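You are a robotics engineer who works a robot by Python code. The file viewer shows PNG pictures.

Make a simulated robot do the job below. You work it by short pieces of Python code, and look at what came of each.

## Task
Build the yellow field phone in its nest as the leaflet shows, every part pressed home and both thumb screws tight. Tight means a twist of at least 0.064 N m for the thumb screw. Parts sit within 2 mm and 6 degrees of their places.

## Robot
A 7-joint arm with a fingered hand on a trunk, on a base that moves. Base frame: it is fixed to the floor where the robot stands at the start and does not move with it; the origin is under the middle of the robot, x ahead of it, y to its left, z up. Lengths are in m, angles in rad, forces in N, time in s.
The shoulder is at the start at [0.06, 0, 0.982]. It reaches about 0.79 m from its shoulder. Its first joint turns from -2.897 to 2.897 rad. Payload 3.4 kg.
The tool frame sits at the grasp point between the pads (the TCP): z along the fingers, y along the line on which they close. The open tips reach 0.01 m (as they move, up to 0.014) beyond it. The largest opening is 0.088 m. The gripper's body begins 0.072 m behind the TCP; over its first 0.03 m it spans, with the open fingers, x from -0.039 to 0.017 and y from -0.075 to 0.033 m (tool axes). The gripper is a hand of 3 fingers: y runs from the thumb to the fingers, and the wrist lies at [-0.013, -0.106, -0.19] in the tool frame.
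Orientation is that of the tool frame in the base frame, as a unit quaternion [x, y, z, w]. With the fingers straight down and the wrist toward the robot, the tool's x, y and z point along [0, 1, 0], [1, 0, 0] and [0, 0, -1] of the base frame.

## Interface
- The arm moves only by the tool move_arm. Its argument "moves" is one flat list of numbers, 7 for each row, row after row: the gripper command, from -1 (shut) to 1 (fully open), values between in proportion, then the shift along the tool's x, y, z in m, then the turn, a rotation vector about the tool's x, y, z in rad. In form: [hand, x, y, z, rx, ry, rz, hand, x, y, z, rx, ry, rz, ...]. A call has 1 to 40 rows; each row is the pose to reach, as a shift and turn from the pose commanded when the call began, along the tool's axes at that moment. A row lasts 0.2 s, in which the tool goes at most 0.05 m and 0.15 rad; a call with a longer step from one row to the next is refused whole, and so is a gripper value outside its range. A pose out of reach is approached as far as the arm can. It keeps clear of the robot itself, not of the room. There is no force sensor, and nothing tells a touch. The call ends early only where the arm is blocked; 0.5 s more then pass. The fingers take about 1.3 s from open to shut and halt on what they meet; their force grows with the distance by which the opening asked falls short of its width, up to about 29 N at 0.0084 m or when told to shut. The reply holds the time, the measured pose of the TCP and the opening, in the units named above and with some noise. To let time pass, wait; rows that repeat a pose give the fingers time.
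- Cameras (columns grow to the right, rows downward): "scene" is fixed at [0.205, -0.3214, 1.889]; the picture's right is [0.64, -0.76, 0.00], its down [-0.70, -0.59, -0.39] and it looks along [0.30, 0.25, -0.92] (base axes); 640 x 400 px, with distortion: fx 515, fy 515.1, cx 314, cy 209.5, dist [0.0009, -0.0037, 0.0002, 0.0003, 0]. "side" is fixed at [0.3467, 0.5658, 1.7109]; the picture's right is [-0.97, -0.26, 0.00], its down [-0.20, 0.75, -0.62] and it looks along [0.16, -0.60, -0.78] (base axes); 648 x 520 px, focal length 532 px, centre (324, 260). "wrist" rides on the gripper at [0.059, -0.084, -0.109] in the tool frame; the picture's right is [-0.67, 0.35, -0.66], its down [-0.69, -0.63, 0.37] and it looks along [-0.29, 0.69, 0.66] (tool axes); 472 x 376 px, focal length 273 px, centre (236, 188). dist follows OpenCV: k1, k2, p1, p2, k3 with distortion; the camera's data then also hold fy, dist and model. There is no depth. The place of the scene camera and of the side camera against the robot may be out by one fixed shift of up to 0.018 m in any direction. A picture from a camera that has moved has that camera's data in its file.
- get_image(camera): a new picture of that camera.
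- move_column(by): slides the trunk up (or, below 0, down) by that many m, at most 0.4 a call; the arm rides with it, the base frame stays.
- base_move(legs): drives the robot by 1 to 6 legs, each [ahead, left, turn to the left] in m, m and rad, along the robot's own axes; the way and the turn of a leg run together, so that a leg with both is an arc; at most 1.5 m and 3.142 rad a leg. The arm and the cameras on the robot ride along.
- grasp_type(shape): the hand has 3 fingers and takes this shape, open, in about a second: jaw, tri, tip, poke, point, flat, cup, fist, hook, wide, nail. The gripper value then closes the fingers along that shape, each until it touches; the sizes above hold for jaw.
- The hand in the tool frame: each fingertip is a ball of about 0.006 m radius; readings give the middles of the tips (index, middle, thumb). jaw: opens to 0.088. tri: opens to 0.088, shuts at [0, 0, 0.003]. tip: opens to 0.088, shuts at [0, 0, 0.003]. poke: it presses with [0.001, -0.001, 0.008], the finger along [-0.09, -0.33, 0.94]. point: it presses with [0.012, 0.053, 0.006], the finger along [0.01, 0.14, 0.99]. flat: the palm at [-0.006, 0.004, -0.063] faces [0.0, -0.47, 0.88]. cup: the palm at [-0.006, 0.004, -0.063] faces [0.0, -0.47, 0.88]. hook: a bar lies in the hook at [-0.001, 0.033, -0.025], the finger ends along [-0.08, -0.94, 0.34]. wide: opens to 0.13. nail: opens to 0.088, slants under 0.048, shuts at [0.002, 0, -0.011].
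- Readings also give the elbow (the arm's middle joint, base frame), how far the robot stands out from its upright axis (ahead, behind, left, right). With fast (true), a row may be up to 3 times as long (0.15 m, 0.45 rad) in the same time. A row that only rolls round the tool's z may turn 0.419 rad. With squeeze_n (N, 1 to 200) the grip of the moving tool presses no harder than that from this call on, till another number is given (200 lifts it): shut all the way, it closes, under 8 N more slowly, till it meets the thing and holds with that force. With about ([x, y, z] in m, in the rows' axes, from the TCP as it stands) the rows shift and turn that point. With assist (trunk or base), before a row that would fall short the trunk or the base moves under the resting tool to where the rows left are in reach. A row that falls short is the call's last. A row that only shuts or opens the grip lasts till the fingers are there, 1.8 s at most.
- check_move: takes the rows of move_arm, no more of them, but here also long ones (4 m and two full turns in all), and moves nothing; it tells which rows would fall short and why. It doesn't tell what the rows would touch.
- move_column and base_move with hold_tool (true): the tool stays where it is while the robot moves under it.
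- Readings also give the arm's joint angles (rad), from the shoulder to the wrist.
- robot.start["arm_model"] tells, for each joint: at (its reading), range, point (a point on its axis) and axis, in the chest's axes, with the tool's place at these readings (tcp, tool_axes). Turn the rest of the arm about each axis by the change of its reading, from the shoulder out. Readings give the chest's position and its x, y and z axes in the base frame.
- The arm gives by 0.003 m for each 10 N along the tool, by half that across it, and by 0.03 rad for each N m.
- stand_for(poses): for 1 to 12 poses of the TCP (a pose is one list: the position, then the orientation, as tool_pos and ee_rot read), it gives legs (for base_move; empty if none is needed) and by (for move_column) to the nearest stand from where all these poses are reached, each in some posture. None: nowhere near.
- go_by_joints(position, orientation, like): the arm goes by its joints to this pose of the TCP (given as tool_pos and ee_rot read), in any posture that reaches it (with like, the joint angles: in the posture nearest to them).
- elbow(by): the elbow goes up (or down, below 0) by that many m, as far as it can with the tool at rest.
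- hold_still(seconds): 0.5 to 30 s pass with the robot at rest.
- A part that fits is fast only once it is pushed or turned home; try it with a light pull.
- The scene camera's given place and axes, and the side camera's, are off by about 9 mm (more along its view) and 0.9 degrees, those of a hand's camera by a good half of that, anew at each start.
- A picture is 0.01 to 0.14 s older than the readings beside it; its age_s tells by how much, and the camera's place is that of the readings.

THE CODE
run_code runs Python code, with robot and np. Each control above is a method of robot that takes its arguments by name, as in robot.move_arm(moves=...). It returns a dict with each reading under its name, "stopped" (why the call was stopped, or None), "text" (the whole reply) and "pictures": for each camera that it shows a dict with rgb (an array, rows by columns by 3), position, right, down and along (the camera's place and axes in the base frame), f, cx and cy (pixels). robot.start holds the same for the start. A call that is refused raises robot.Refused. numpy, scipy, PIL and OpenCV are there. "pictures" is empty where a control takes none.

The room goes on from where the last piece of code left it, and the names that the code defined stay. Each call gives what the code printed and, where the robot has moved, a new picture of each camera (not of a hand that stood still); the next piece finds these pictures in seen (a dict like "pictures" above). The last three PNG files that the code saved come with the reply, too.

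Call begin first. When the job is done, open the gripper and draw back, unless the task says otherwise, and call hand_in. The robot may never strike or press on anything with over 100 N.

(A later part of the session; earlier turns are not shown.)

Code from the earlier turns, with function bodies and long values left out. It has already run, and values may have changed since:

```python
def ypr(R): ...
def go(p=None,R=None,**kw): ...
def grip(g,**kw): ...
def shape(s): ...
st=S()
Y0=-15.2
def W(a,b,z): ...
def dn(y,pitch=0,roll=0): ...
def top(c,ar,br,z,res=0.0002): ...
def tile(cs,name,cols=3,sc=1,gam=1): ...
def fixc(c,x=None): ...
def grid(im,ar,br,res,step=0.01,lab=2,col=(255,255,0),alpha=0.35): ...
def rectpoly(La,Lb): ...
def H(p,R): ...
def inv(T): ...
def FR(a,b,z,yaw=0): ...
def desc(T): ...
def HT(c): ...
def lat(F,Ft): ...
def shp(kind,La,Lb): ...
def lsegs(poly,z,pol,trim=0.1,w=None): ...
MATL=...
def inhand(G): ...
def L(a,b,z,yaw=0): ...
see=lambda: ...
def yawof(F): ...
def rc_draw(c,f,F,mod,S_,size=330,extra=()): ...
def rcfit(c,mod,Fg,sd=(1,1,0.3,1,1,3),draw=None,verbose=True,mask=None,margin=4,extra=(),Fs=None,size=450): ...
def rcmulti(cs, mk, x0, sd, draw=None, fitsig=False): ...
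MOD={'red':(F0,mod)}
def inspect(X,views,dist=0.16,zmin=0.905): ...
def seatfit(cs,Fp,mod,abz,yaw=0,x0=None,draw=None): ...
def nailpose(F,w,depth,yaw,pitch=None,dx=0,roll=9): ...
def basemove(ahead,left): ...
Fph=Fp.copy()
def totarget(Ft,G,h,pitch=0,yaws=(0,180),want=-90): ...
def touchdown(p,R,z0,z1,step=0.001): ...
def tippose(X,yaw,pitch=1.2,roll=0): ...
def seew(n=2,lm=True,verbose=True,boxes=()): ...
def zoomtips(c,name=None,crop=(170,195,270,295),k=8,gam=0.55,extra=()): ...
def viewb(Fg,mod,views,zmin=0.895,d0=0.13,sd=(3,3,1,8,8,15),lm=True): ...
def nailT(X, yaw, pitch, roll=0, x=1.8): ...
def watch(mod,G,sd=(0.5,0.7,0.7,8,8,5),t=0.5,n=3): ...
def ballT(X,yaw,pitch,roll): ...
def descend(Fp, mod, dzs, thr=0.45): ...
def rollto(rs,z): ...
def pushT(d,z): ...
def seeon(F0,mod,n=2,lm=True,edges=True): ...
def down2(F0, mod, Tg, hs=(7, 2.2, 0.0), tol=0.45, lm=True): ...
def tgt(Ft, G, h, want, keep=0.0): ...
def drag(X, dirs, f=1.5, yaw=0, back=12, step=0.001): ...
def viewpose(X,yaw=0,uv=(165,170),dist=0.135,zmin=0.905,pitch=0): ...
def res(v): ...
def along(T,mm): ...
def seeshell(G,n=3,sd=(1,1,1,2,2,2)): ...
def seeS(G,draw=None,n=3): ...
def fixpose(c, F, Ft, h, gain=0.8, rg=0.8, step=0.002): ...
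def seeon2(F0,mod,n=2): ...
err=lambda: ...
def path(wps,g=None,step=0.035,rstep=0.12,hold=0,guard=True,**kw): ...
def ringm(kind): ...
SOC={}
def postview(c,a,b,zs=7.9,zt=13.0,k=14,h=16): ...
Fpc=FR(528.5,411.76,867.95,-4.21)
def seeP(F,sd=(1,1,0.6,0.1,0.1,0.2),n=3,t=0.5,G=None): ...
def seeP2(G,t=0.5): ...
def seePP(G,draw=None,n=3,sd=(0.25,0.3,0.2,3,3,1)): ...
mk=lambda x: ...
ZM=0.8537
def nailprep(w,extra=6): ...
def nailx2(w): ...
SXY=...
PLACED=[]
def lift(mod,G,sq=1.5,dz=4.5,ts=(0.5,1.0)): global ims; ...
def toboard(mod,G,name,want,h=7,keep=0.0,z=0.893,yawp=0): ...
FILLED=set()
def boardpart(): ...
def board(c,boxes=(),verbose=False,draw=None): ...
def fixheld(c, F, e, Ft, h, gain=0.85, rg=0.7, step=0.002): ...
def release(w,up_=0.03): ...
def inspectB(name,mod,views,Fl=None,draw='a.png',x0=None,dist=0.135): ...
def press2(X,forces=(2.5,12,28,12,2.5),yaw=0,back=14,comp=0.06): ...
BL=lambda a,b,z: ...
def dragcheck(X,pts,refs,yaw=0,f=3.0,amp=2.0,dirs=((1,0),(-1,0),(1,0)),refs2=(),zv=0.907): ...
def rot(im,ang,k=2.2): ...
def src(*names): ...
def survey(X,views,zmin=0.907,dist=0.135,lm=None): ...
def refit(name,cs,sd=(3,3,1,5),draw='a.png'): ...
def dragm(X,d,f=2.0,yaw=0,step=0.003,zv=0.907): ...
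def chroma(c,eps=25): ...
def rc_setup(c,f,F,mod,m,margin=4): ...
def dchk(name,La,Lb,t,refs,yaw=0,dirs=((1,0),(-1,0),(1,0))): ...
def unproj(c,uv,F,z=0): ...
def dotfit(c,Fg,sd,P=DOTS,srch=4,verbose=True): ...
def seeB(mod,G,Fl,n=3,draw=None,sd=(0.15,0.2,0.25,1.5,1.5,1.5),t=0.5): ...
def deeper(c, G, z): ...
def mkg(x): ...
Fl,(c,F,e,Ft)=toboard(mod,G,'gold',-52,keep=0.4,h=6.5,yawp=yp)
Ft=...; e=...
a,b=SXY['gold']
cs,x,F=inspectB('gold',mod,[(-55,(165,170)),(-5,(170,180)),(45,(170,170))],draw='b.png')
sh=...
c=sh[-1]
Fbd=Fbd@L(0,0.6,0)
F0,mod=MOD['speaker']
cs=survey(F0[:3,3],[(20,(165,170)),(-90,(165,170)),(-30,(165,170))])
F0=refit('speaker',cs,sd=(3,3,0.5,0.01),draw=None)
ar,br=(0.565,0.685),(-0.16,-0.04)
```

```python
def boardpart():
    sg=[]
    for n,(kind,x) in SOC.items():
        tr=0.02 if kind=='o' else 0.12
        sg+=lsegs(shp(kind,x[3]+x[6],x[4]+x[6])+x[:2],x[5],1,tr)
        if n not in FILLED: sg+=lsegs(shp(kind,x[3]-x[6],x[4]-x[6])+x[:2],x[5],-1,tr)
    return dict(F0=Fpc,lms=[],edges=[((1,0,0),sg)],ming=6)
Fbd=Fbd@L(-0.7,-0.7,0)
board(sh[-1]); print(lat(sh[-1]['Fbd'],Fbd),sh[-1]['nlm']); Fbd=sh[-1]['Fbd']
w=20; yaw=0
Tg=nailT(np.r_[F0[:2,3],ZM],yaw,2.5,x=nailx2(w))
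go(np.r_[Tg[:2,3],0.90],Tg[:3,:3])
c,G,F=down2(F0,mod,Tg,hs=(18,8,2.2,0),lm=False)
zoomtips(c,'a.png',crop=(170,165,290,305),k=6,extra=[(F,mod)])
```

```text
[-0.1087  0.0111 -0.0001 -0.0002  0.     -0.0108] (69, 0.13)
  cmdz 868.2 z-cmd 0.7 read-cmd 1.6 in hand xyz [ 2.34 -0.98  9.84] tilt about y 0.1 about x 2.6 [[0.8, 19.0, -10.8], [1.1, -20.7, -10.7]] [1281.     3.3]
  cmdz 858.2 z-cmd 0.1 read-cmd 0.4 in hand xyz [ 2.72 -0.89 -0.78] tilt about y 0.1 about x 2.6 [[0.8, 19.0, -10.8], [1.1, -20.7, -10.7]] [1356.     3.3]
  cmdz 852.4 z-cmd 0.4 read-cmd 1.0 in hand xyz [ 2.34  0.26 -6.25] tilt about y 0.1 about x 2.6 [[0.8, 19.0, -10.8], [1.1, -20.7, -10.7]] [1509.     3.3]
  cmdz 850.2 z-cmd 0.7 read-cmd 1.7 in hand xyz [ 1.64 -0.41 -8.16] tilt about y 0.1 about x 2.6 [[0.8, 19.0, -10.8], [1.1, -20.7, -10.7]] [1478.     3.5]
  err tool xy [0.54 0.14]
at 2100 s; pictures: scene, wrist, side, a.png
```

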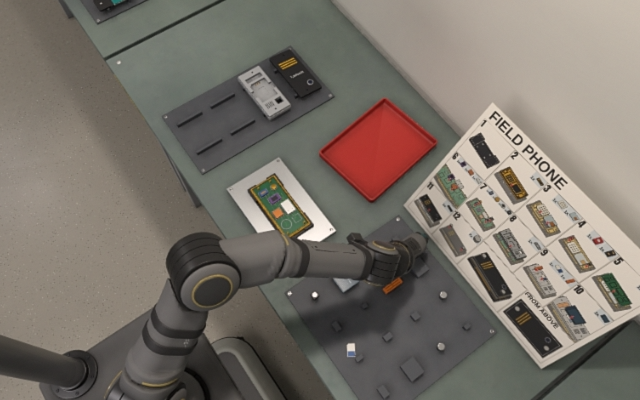

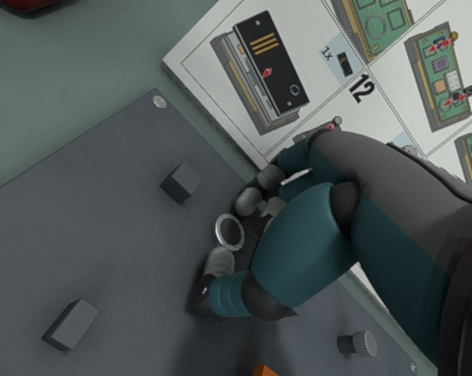

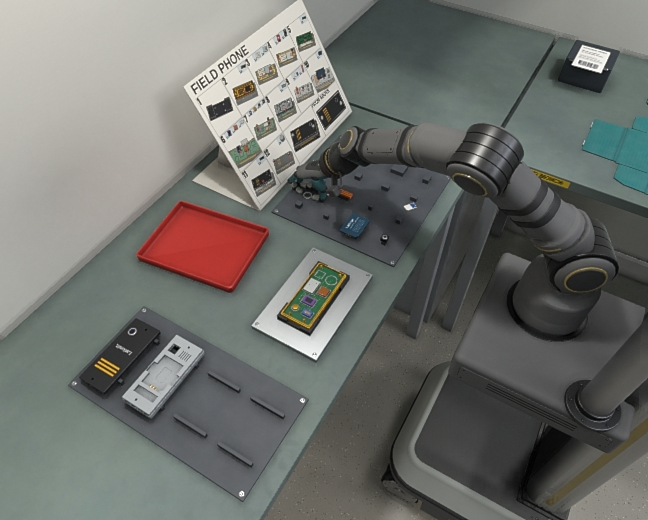

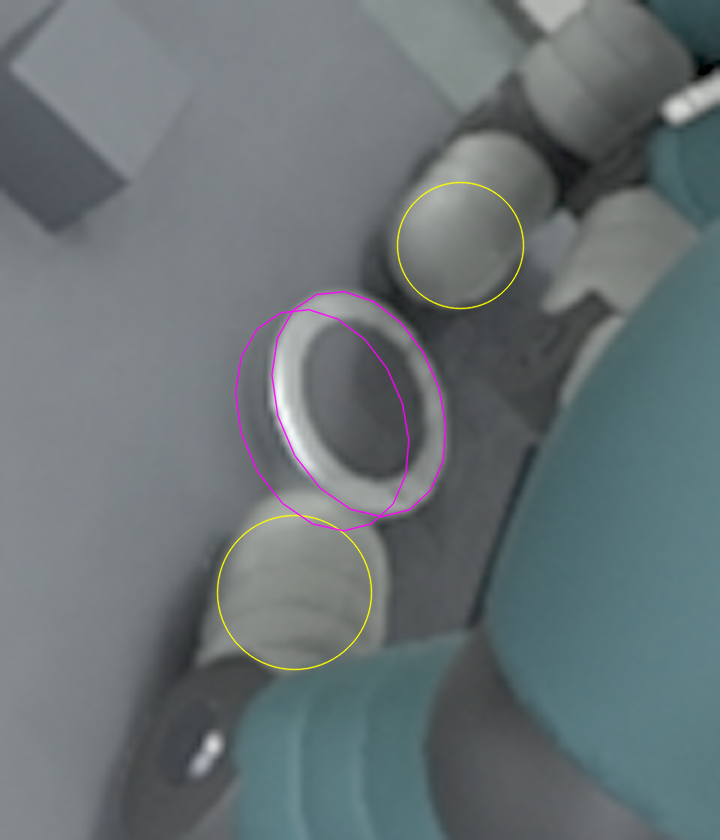

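```python
MATL.remove('speaker')
go(st.p+st.R@np.array([-0.0005,0.0005,0])-[0,0,0.0008],step=0.002); c,G,F=seeon(F0,mod,lm=False)
G=deeper(c,G,-8.5); print(inhand(G))
c,G=lift(mod,G,ts=(0.5,0.6))
```

```text
cmdz 849.4 z-cmd 0.8 read-cmd 1.8 in hand xyz [ 2.74 -1.02 -8.86] tilt about y 0.2 about x 2.6 [[0.8, 19.0, -10.8], [1.1, -20.7, -10.7]] [1531.     3.3]
in hand xyz [ 2.55 -0.73 -8.5 ] tilt about y 0.2 about x 2.6
  t 2102.4 in hand xyz [ 2.36 -1.57 -8.25] tilt about y -0.7 about x 0.2 gap 0.0167 [[2.3, 13.0, -9.5], [0.8, -16.4, -12.0]] [1145.     2.9]
  t 2103.8 in hand xyz [ 2.5  -0.66 -9.08] tilt about y -3.4 about x -9.4 gap 0.014 [[1.1, 12.0, -10.4], [1.0, -14.5, -11.3]] [1079.     3.5]
  t 2104.4 in hand xyz [ 2.69 -0.6  -9.28] tilt about y -6.4 about x -10.2 gap 0.014 [[1.1, 12.0, -10.4], [1.0, -14.5, -11.3]] [1071.     3.6]
at 2104 s; pictures: scene, wrist, side, c.png
```

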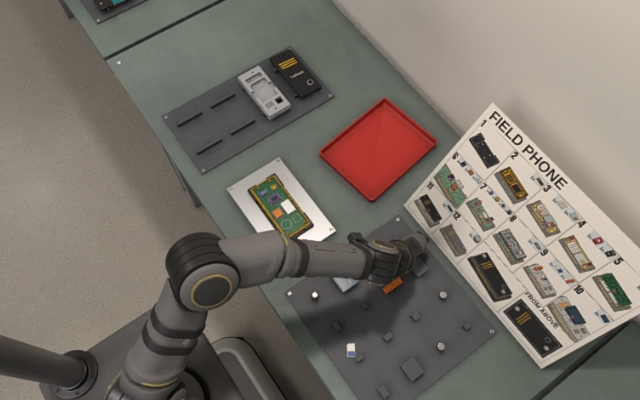

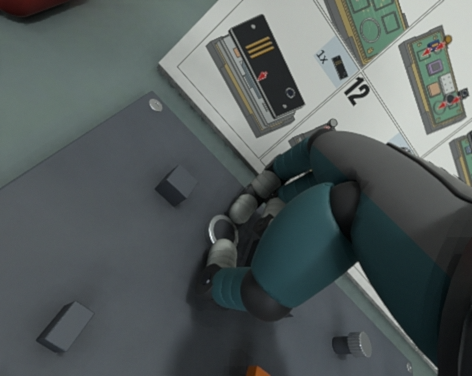

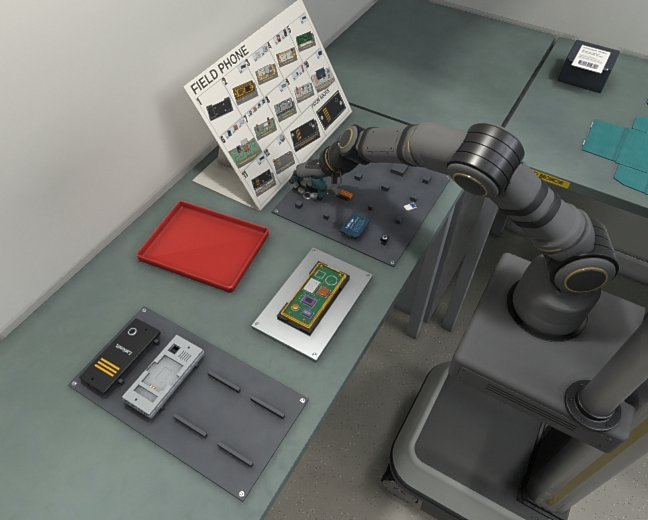

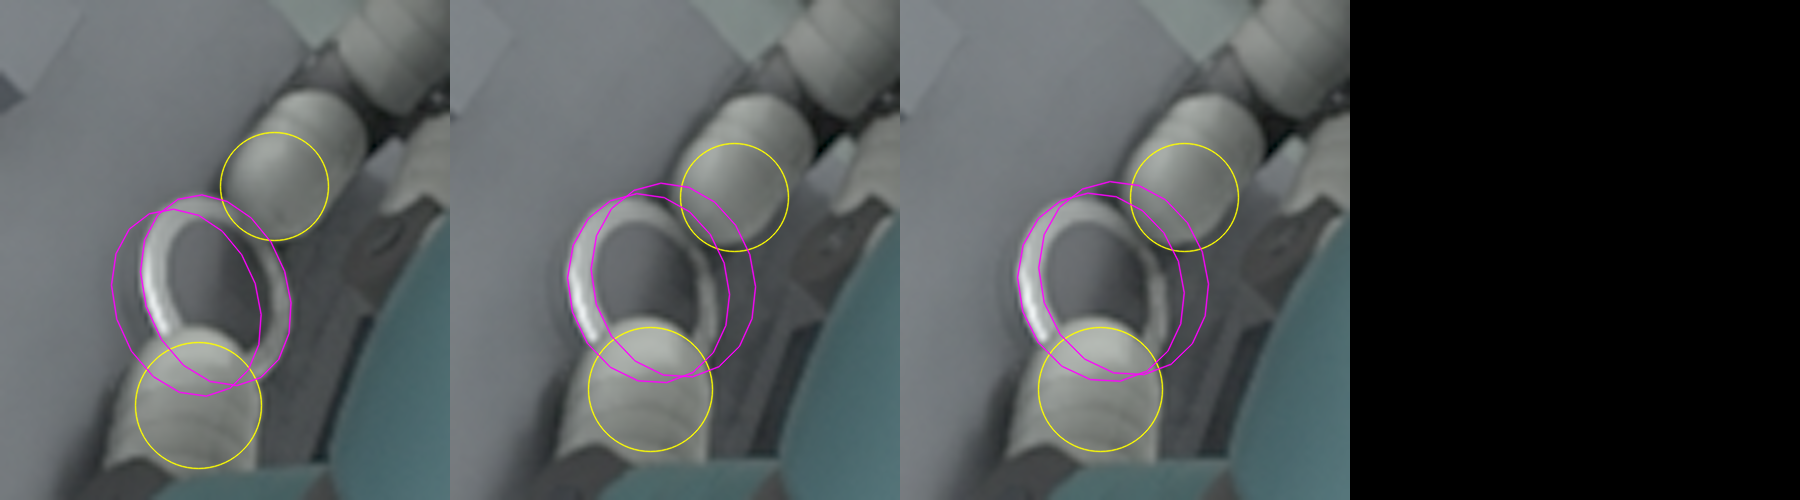

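```python
G0=H(np.array([2.9,-1.8,-6.3])/1e3,inv(Tg)[:3,:3]@F0[:3,:3])
F=rcfit(c,mod,HT(c)@G0,sd=(0.5,0.4,0.3,5,5,0.1),verbose=False,margin=2); G=inv(HT(c))@F; print(inhand(G),st.fq)
zoomtips(c,'a.png',crop=(180,180,280,280),k=7,extra=[(F,mod)])
```

```text
in hand xyz [ 3.54 -2.29 -6.34] tilt about y 0.3 about x -1.3 (946, np.float64(3.3731244822139703))
at 2104 s; pictures: a.png
```

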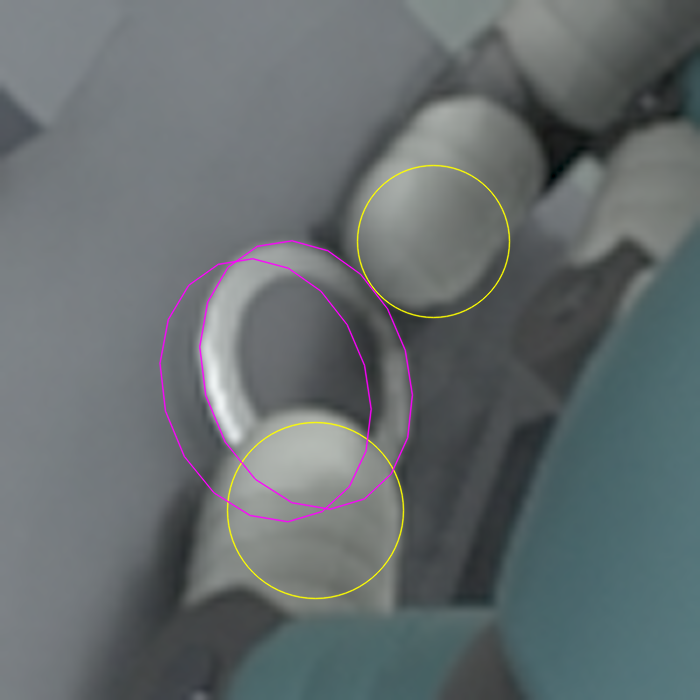

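```python
G=deeper(c,G,-5.8); print(inhand(G))
yp=yawof(HT(c)@G)+(0-(ypr(st.R)[0]-Y0))
Fl,(c,F,e,Ft)=toboard(mod,G,'speaker',0,keep=0.5,h=6.0,yawp=yp)
```

```text
in hand xyz [ 3.27 -1.88 -5.8 ] tilt about y 0.3 about x -1.3
[-0.32 -0.64 -0.16] [471.0188  93.1068 883.3086]
  t 2111.2 ab h [ 0.04 -0.06  6.09] tilt [-0.4 -1.9] yaw 2.2 | [ 3.56 -1.58 -5.89] [999.    2.7] gap 0.014 | h-cmd [-0.6 -0.3  0. ] h-read [-0.9  0.4 -0.9] board [-0.3   0.09  0.03] (59, 0.37)
at 2111 s; pictures: scene, wrist, side, a.png
```

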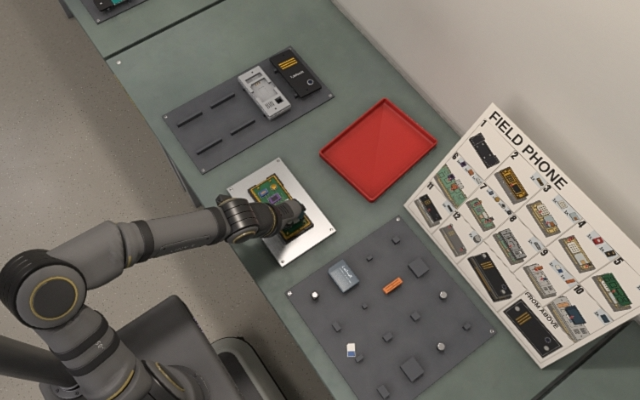

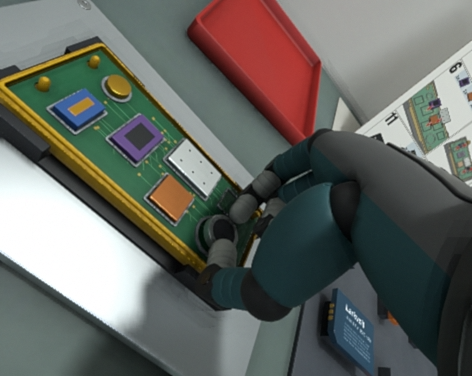

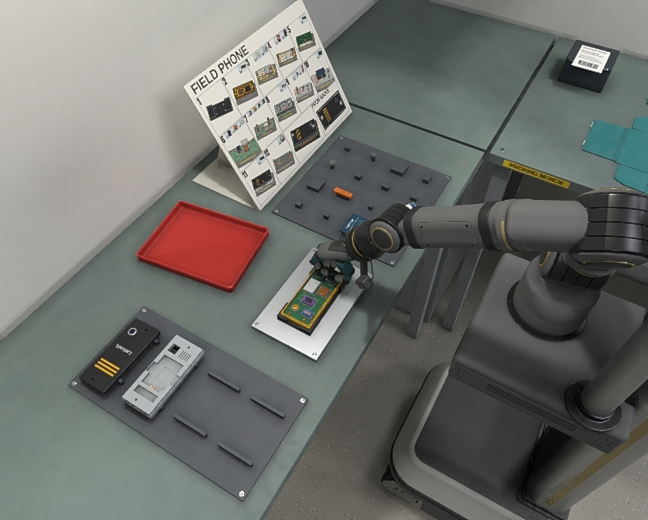

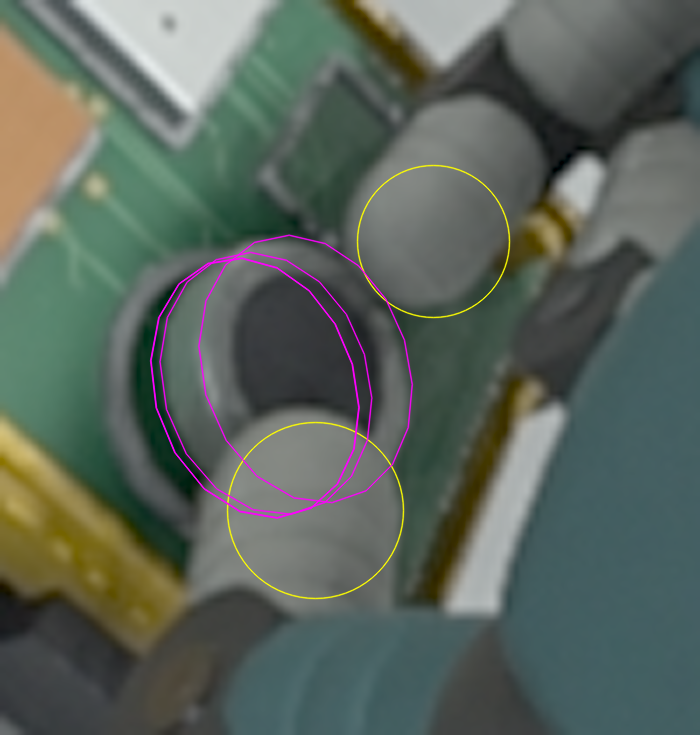

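```python
fixheld(c,F,e,Ft,2.5,gain=0.8,rg=0.0,step=0.003); c,F,e,Ft=seeB(mod,inv(HT(c))@F,Fl,draw='a.png',sd=(0.2,0.25,0.25,2,2,0.1))
if st.last['finger_gap']>0.012 and np.abs(e[:2]).max()>0.5:
    fixheld(c,F,e,Ft,2.2,gain=0.7,rg=0.0); c,F,e,Ft=seeB(mod,inv(HT(c))@F,Fl,draw='a.png',sd=(0.2,0.2,0.25,2,2,0.1))
release(19)
shape('poke'); grip(-1,squeeze_n=200)
cs,x,F=inspectB('speaker',mod,[(-30,(165,170)),(20,(170,180)),(75,(170,170))],draw='b.png')
```

```text
t 2112.5 ab h [-1.16  0.65  2.64] tilt [-0.9 -1.5] yaw 2.1 | [ 3.68 -1.64 -5.76] [983.    2.6] gap 0.014 | h-cmd [-1.2  0.6  0.3] h-read [-0.4  0.7  0.5] board [0.1  0.4  0.12] (28, 0.17)
  t 2113.4 ab h [-0.23 -0.17  1.74] tilt [-3.6 -2.1] yaw 2.2 | [ 3.68 -1.69 -5.75] [1001.     2.7] gap 0.0141 | h-cmd [-1.   0.1 -0.1] h-read [-0.7 -0.5 -0.5] board [0.22 0.15 0.03] (24, 0.19)
  board [[0.33, 0.03, 0.1], [0.22, -0.23, 0.01], [0.44, -0.52, 0.06]]
[ 0.18 -0.15  0.11 -0.37  0.18  0.85] rms 4.3 3
at 2128 s; pictures: scene, wrist, side, a.png, b.png
```

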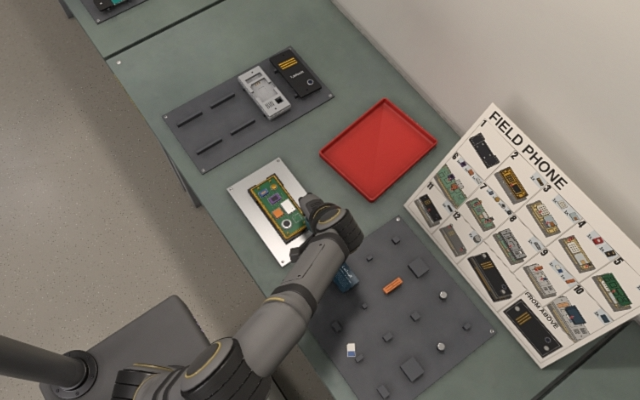

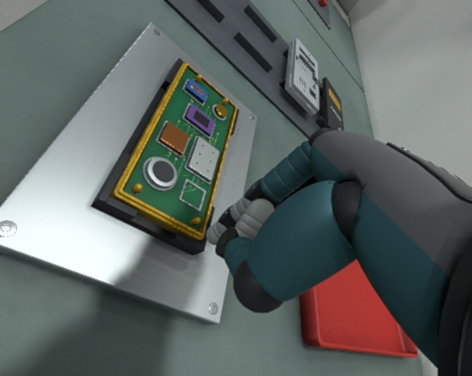

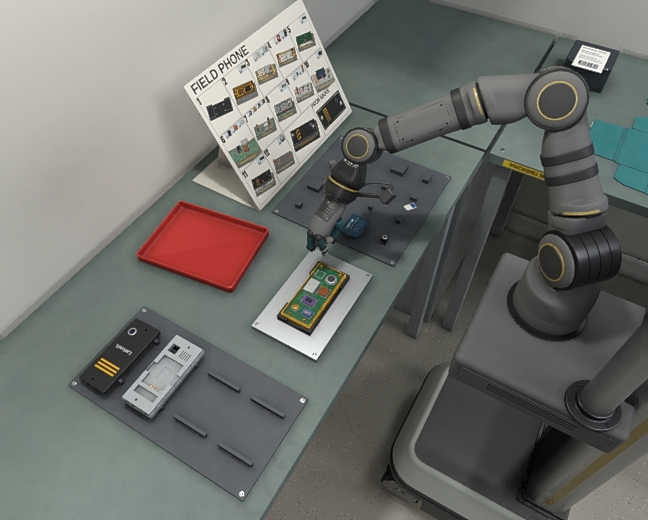

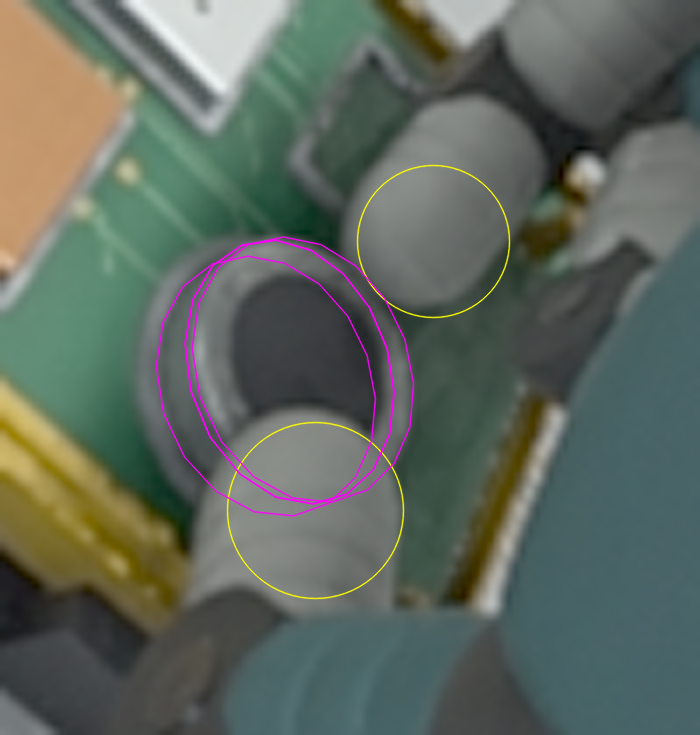

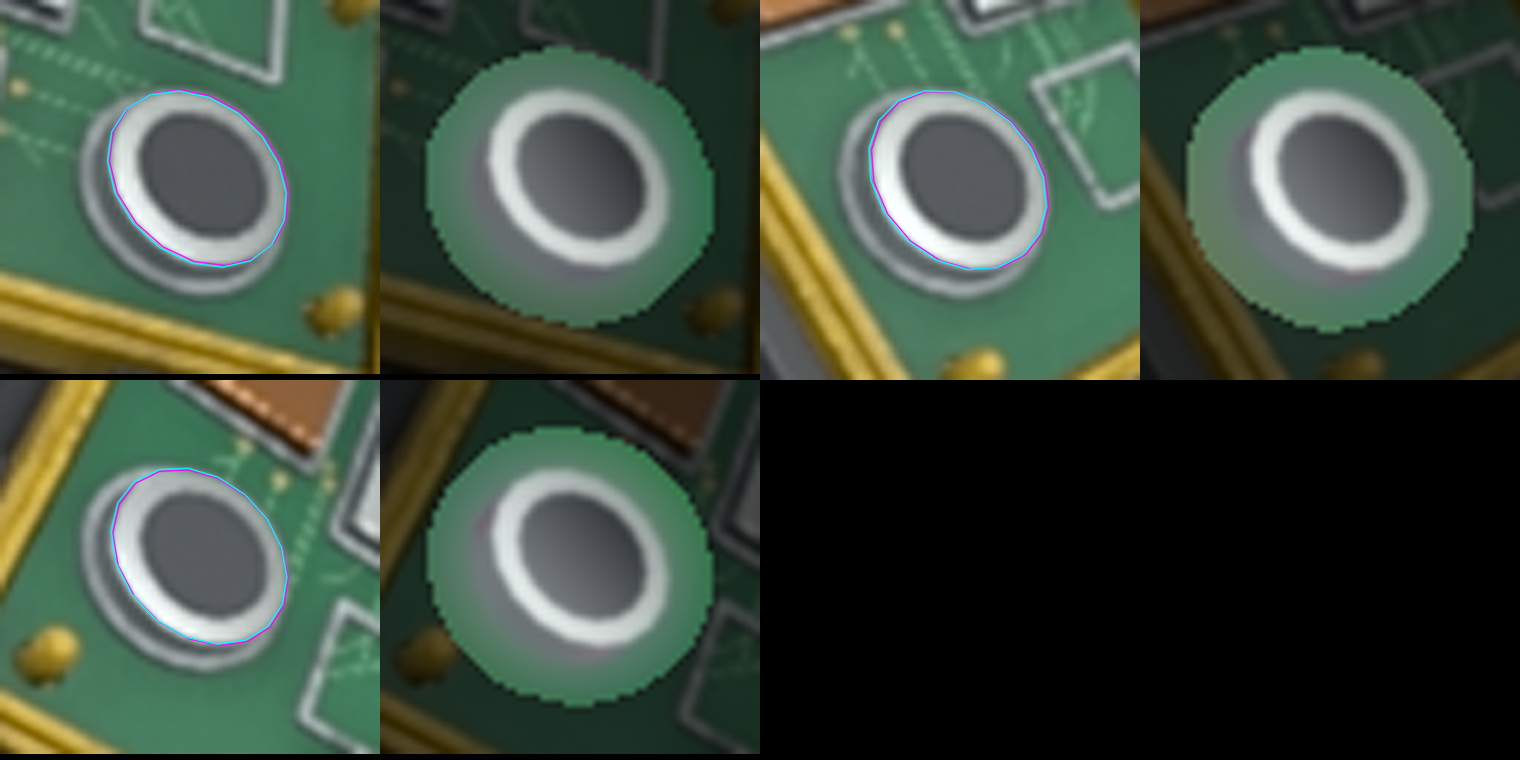

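```python
Fbd=Fbd@L(0.3,-0.2,0); a,b=SXY['speaker']
out=press2(BL(a,b,5.0),forces=(2.5,12,20,29,12),yaw=20)
FILLED.add('speaker'); PLACED.append((a,b,18,18,5.0))
sh=dragcheck(BL(a,b,5.0),[BL(a+8*sx,b+8*sy,5.0) for sx,sy in ((1,0),(-1,0),(0,1),(0,-1))],[BL(*r) for r in [(7.9,-21,4.0),(17.9,-21,4.0),(7.9,-12,4.0),(-4,-21,4.1)]],dirs=((0,1),(0,-1),(0,1)),yaw=20)
```

```text
tip [-12.26 -42.83  14.48] force 4.0 [ 2.6 -0.5  2.4]
  tip [-11.84 -42.99  14.  ] force 11.9 [ 2.5 -2.1  2.2]
  tip [-12.39 -42.72  13.97] force 19.8 [ 1.9 -1.3  2.4]
  tip [-12.18 -42.48  13.64] force 27.7 [ 1.5 -0.9  1.8]
  tip [-13.58 -42.33  14.66] force 14.1 [1.8 1.  3.4]
  tip [-11.82 -41.47  14.56] force 4.8
  tip [-12.67 -43.62  14.98] force 6.2
  part [ 0.02 -1.52] ref [-0.08 -1.58] ref2 
  tip [-12.04 -41.37  15.11] force 6.6
  part [0.04 1.2 ] ref [0.07 1.25] ref2
at 2169 s; pictures: scene, wrist, side
```

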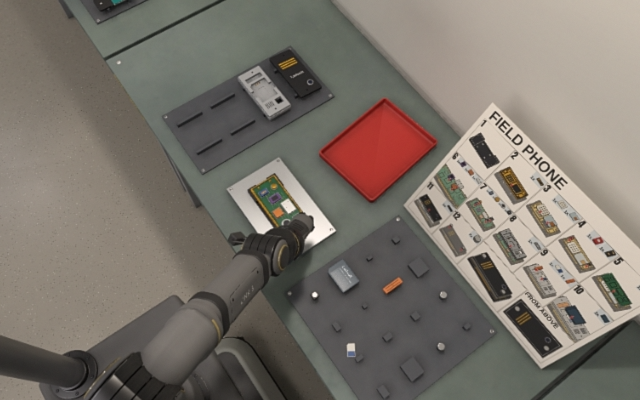

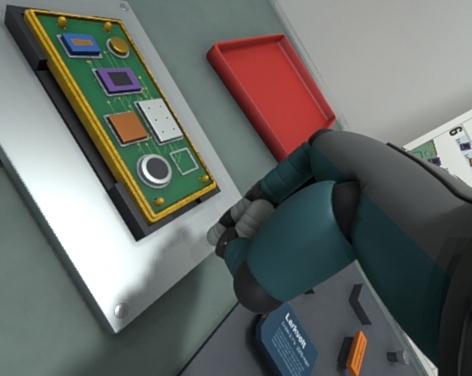

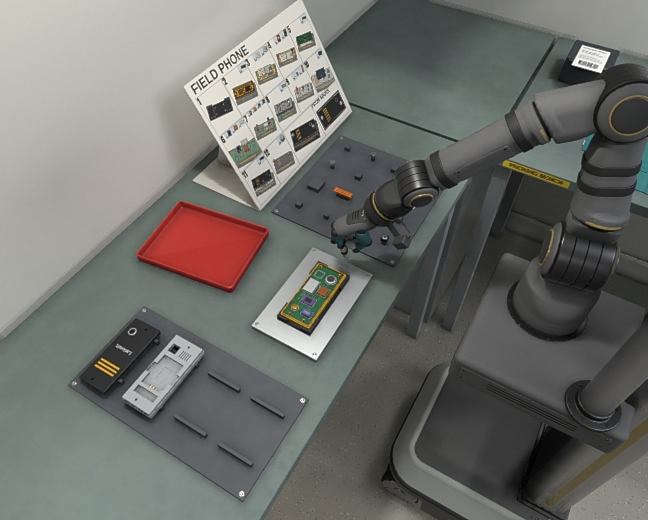

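```python
go(np.r_[st.p[:2],0.925]); shape('nail'); nailprep(14)
F0,mod=MOD['camera']
cs=survey(F0[:3,3],[(40,(165,170)),(-10,(165,170)),(-60,(165,170))],zmin=0.915)
def mkg(x):
    return F0@L(x[0],x[1],x[2],x[5]),dict(mod,poly=rectpoly(x[3],x[3]),t=x[4])
x,F,m_,_=rcmulti(cs,mkg,np.array([0,0,0,14,8.0,0]),[2,2,2,1,1,3])
tile([rc_draw(c,fixc(c),F,mkg(x)[1],rc_setup(c,fixc(c),F,mkg(x)[1],c['mask'],12),380) for c in cs],'b.png',cols=2); print(desc(F),np.round(st.last['joint angles'],2))
```

```text
hand abz [ 434.13 -119.52  915.05] vs cmd [-0.02 -2.17 -1.2 ] vs read [-0.5 -0.5 -0.2] rot [-0.04 -0.39 -0.18] battery camera
Traceback (most recent call last):
  File "code191", line 5, in survey
    p=viewpose(X,y,uv,dist,zmin=zmin); path([(np.r_[st.p[:2],max(st.p[2],zmin)],st.R),(p,dn(y))]); wait(0.5); c=snap(n=3)
                                       ~~~~^^^^^^^^^^^^^^^^^^^^^^^^^^^^^^^^^^^^^^^^^^^^^^^^^^^^^^
  File "code154", line 14, in path
    return send(rows,g,**kw)
  File "code64", line 8, in send
    r=_send(rows[:n],g[:n] if hasattr(g,'__len__') else g,**kw); rows=rows[n:]
  File "code65", line 6, in _send
    r=_send2(rows,g,**kw)
RuntimeError: would fall short: row 7, 8, 9 (row 7: joint 4 at its end (1 is at the shoulder); short by 0.004 m and 0.035 rad; the last pose is in reach with the trunk moved by -0.05 m; with assist the robot looks for a place from which the rows are in reach)
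at 2176 s; pictures: scene, wrist, side
```

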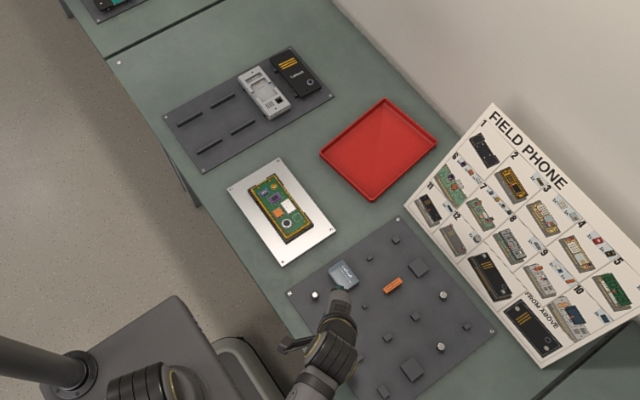

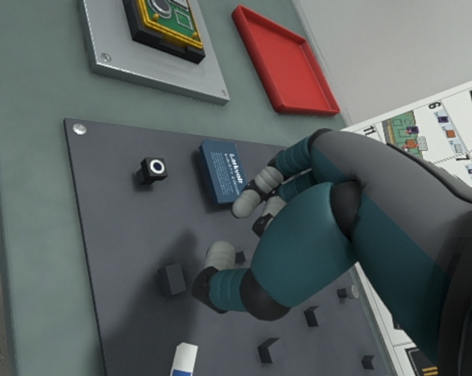

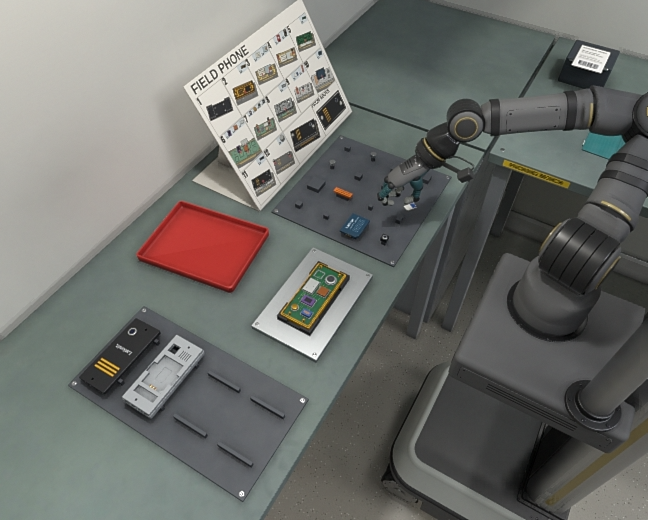

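```python
cs=survey(F0[:3,3],[(40,(165,170))],zmin=0.915)
go(W(0.47,-0.06,0.92),dn(-20)); go(W(0.45,-0.03,0.92),dn(-90))
cs+=survey(F0[:3,3],[(-125,(165,170)),(-90,(165,170))],zmin=0.915)
def mkg(x):
    return F0@L(x[0],x[1],x[2],x[5]),dict(mod,poly=rectpoly(x[3],x[3]),t=x[4])
x,F,m_,_=rcmulti(cs,mkg,np.array([0,0,0,14,8.0,0]),[2,2,2,1,1,3])
tile([rc_draw(c,fixc(c),F,mkg(x)[1],rc_setup(c,fixc(c),F,mkg(x)[1],c['mask'],12),380) for c in cs],'b.png',cols=2); print(desc(F),np.round(st.last['joint angles'],2))
```

```text
hand abz [ 434.1  -119.38  915.  ] vs cmd [-0.05 -2.03 -1.24] vs read [-0.6 -0.2 -0.3] rot [-0.04 -0.39 -0.29] battery camera
  hand abz [412.58  -4.58 916.16] vs cmd [-0.31  0.11 -0.09] vs read [0.7 0.3 0.4] rot [-0.29 -0.2   0.03] sim camera ms2
  hand abz [384.12 -24.75 916.67] vs cmd [-0.52  0.22  0.43] vs read [-0.  -0.4  0.4] rot [-0.   -0.33 -0.11] battery sim camera ms2
[ 0.04  0.08  0.13 13.42  9.03  1.1 ] rms 2.9 3
abz [430.97 -59.54 874.9 ] yaw 1.36 tilt(about b,a) 0.00 0.00 [-1.09  0.09 -0.6   2.16 -0.54  1.28  2.31]
at 2186 s; pictures: scene, wrist, side, b.png
```

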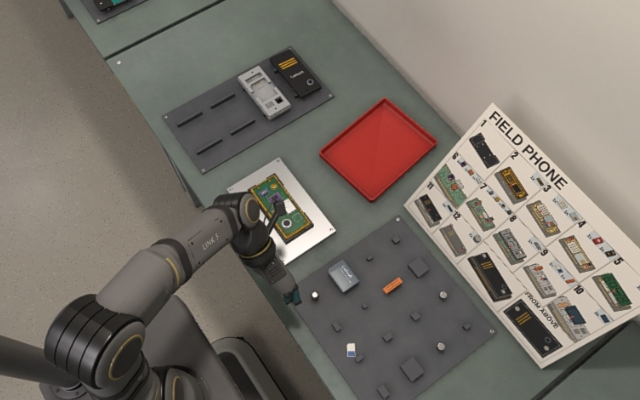

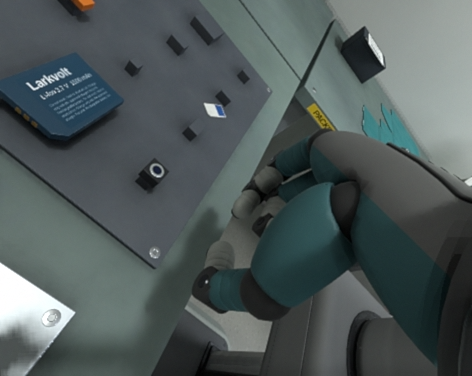

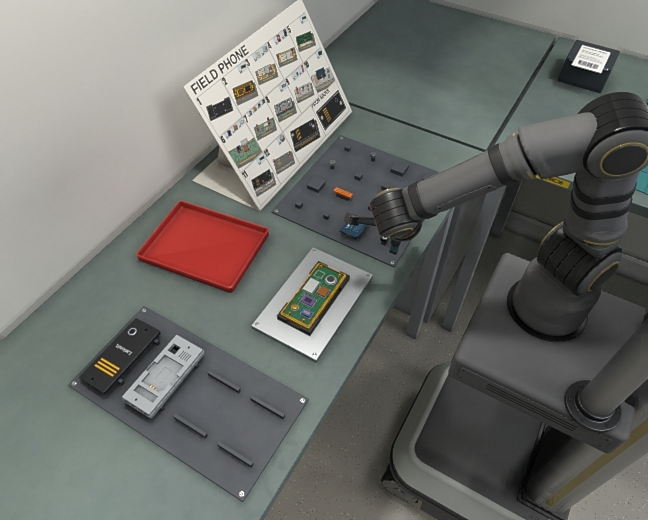

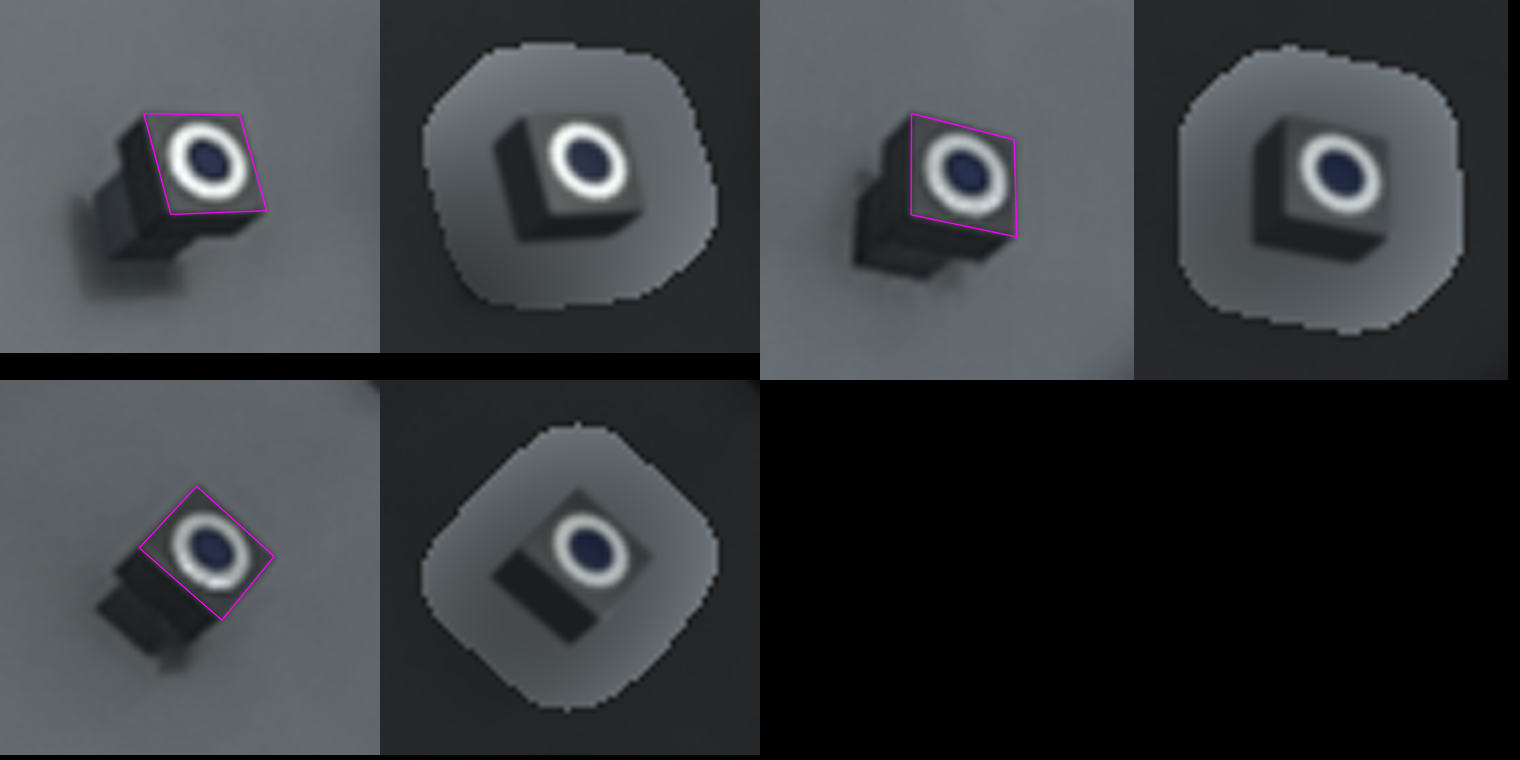

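```python
mod=dict(mkg(x)[1],t=8.7,poly=rectpoly(13.7,13.7)); F0=FR(430.97,-59.54,874.9,0.4); MOD['camera']=(F0,mod)
w=14; yaw=-89.6
Tg=nailT(np.r_[F0[:2,3],0.8749-0.0037],yaw,2.5,x=nailx2(w))
go(np.r_[Tg[:2,3],0.91],Tg[:3,:3])
c,G,F=down2(F0,mod,Tg,hs=(10,4.5,0.0))
zoomtips(c,'a.png',crop=(170,165,290,305),k=6,extra=[(F,mod)])
```

```text
cmdz 877.7 z-cmd 0.8 read-cmd -0.2 in hand xyz [ 3.01 -1.07  3.43] tilt about y -0.1 about x 2.4 [[2.0, 16.5, -11.2], [2.6, -17.0, -11.6]] [1011.     2.5]
  cmdz 872.2 z-cmd 0.3 read-cmd -0.1 in hand xyz [ 2.78 -0.94 -2.51] tilt about y -0.1 about x 2.4 [[2.0, 16.5, -11.2], [2.6, -17.0, -11.6]] [995.    2.4]
  cmdz 867.7 z-cmd 0.3 read-cmd 0.5 in hand xyz [ 2.76 -0.   -7.04] tilt about y -0.1 about x 2.4 [[2.0, 16.5, -11.2], [2.6, -17.0, -11.6]] [1100.     2.1]
  err tool xy [-0.24 -0.36]
at 2192 s; pictures: scene, wrist, side, a.png
```

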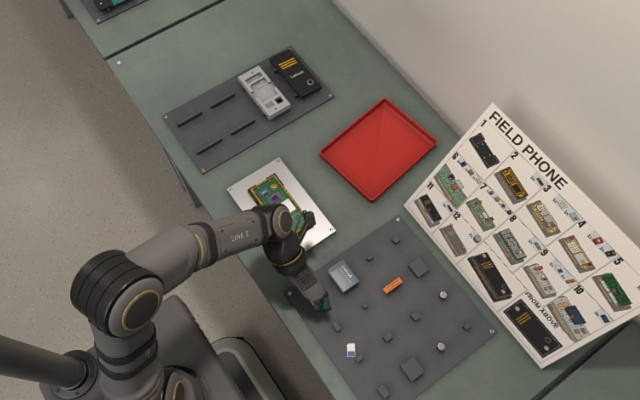

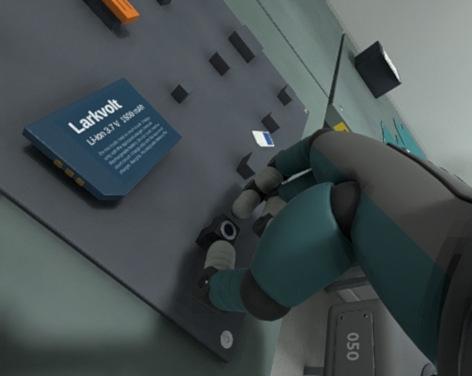

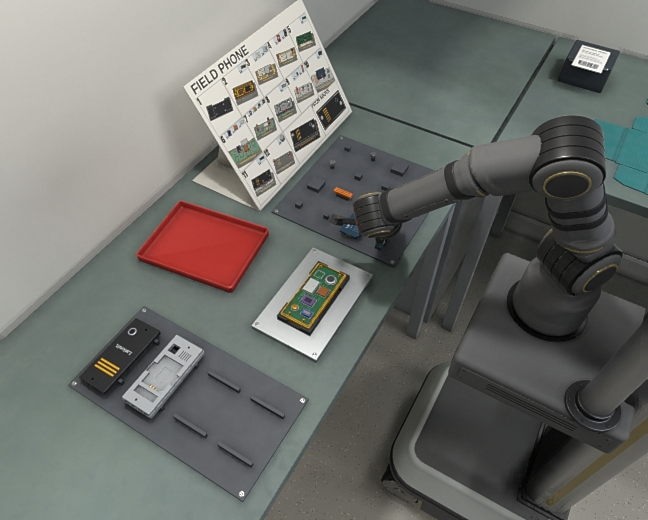

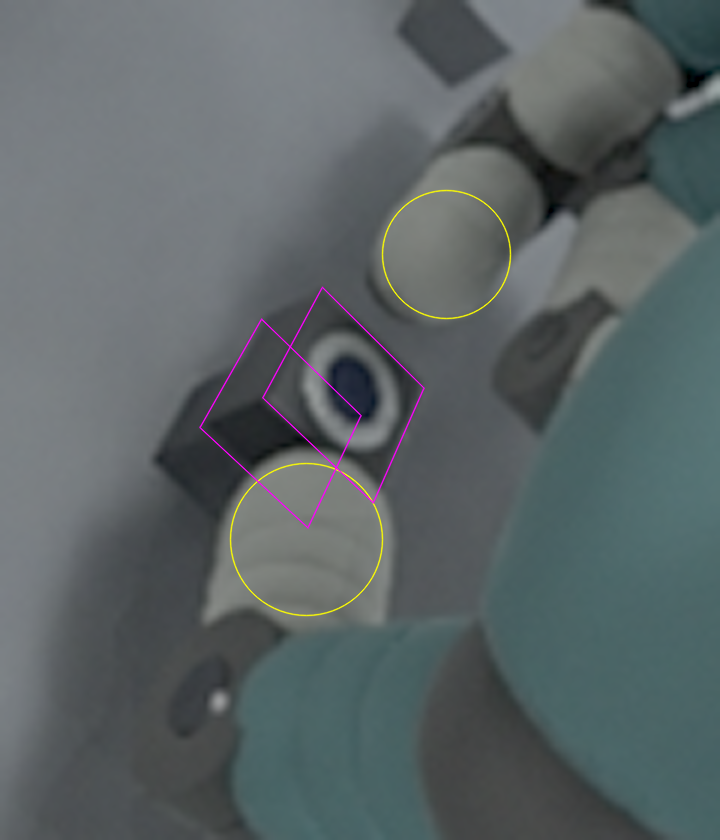

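```python
MATL.remove('camera')
go(st.p+st.R@np.array([0,0.0012,0]),step=0.002); c,G,F=seeon(F0,mod)
c,G=lift(mod,G,ts=(0.5,))
```

```text
cmdz 867.7 z-cmd 0.7 read-cmd 0.5 in hand xyz [ 2.92 -1.13 -6.59] tilt about y -0.1 about x 2.4 [[2.0, 16.5, -11.2], [2.6, -17.0, -11.6]] [1047.     2.4]
  t 2194.8 in hand xyz [ 2.86 -1.64 -6.84] tilt about y -0.9 about x 1.6 gap 0.0108 [[3.2, 8.5, -10.7], [2.1, -14.3, -12.4]] [839.    2.5]
  t 2196.1 in hand xyz [ 3.37 -2.33 -6.45] tilt about y -7.5 about x 3.8 gap 0.0091 [[2.7, 9.0, -10.3], [2.4, -12.7, -11.8]] [771.    2.2]
at 2196 s; pictures: scene, wrist, side, c.png
```

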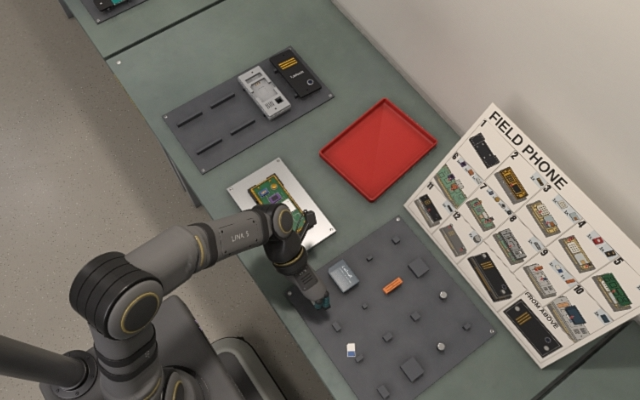

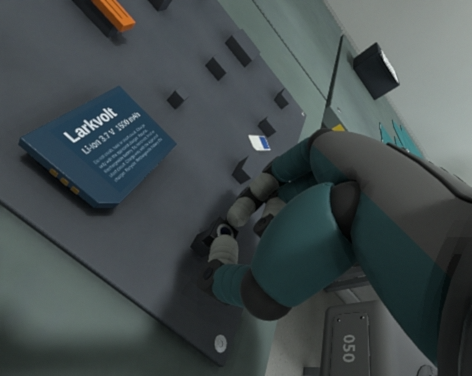

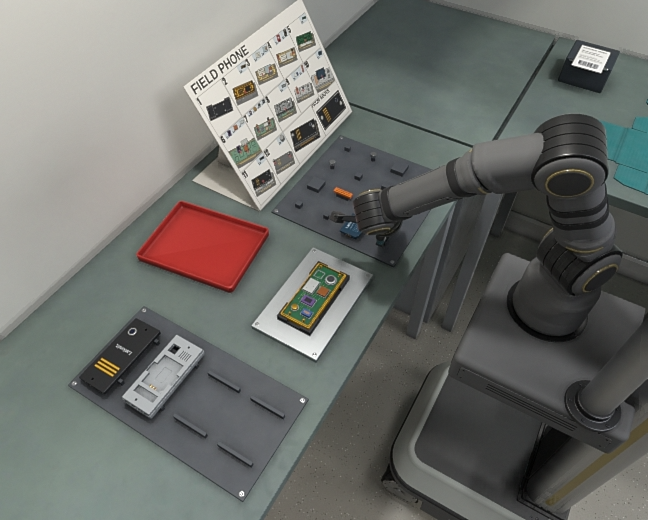

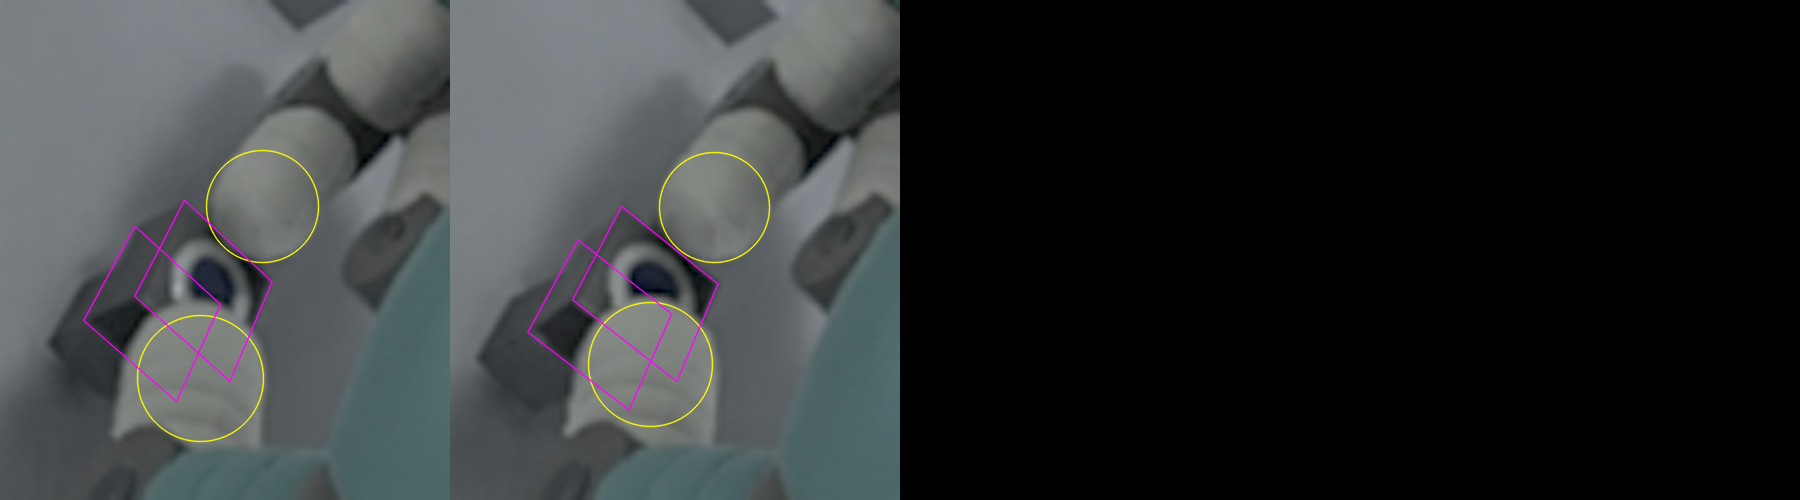

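```python
G=deeper(c,G,-6.0); print(inhand(G))
Fl,(c,F,e,Ft)=toboard(mod,G,'camera',-90,keep=0.1,h=5.5,z=0.896)
```

```text
in hand xyz [ 3.14 -1.98 -6.  ] tilt about y -7.5 about x 3.8
[-90.11   3.35   6.69] [492.9677  92.6738 886.2345]
  t 2201.0 ab h [-1.75 -0.78  5.46] tilt [-0.1  3.6] yaw -1.5 | [ 3.29 -2.16 -6.08] [599.    3.3] gap 0.0091 | h-cmd [-0.4 -0.3 -0.1] h-read [-0.   0.3 -0.2] board [0.91 0.65 0.32] (104, 0.15)
at 2201 s; pictures: scene, wrist, side, a.png
```

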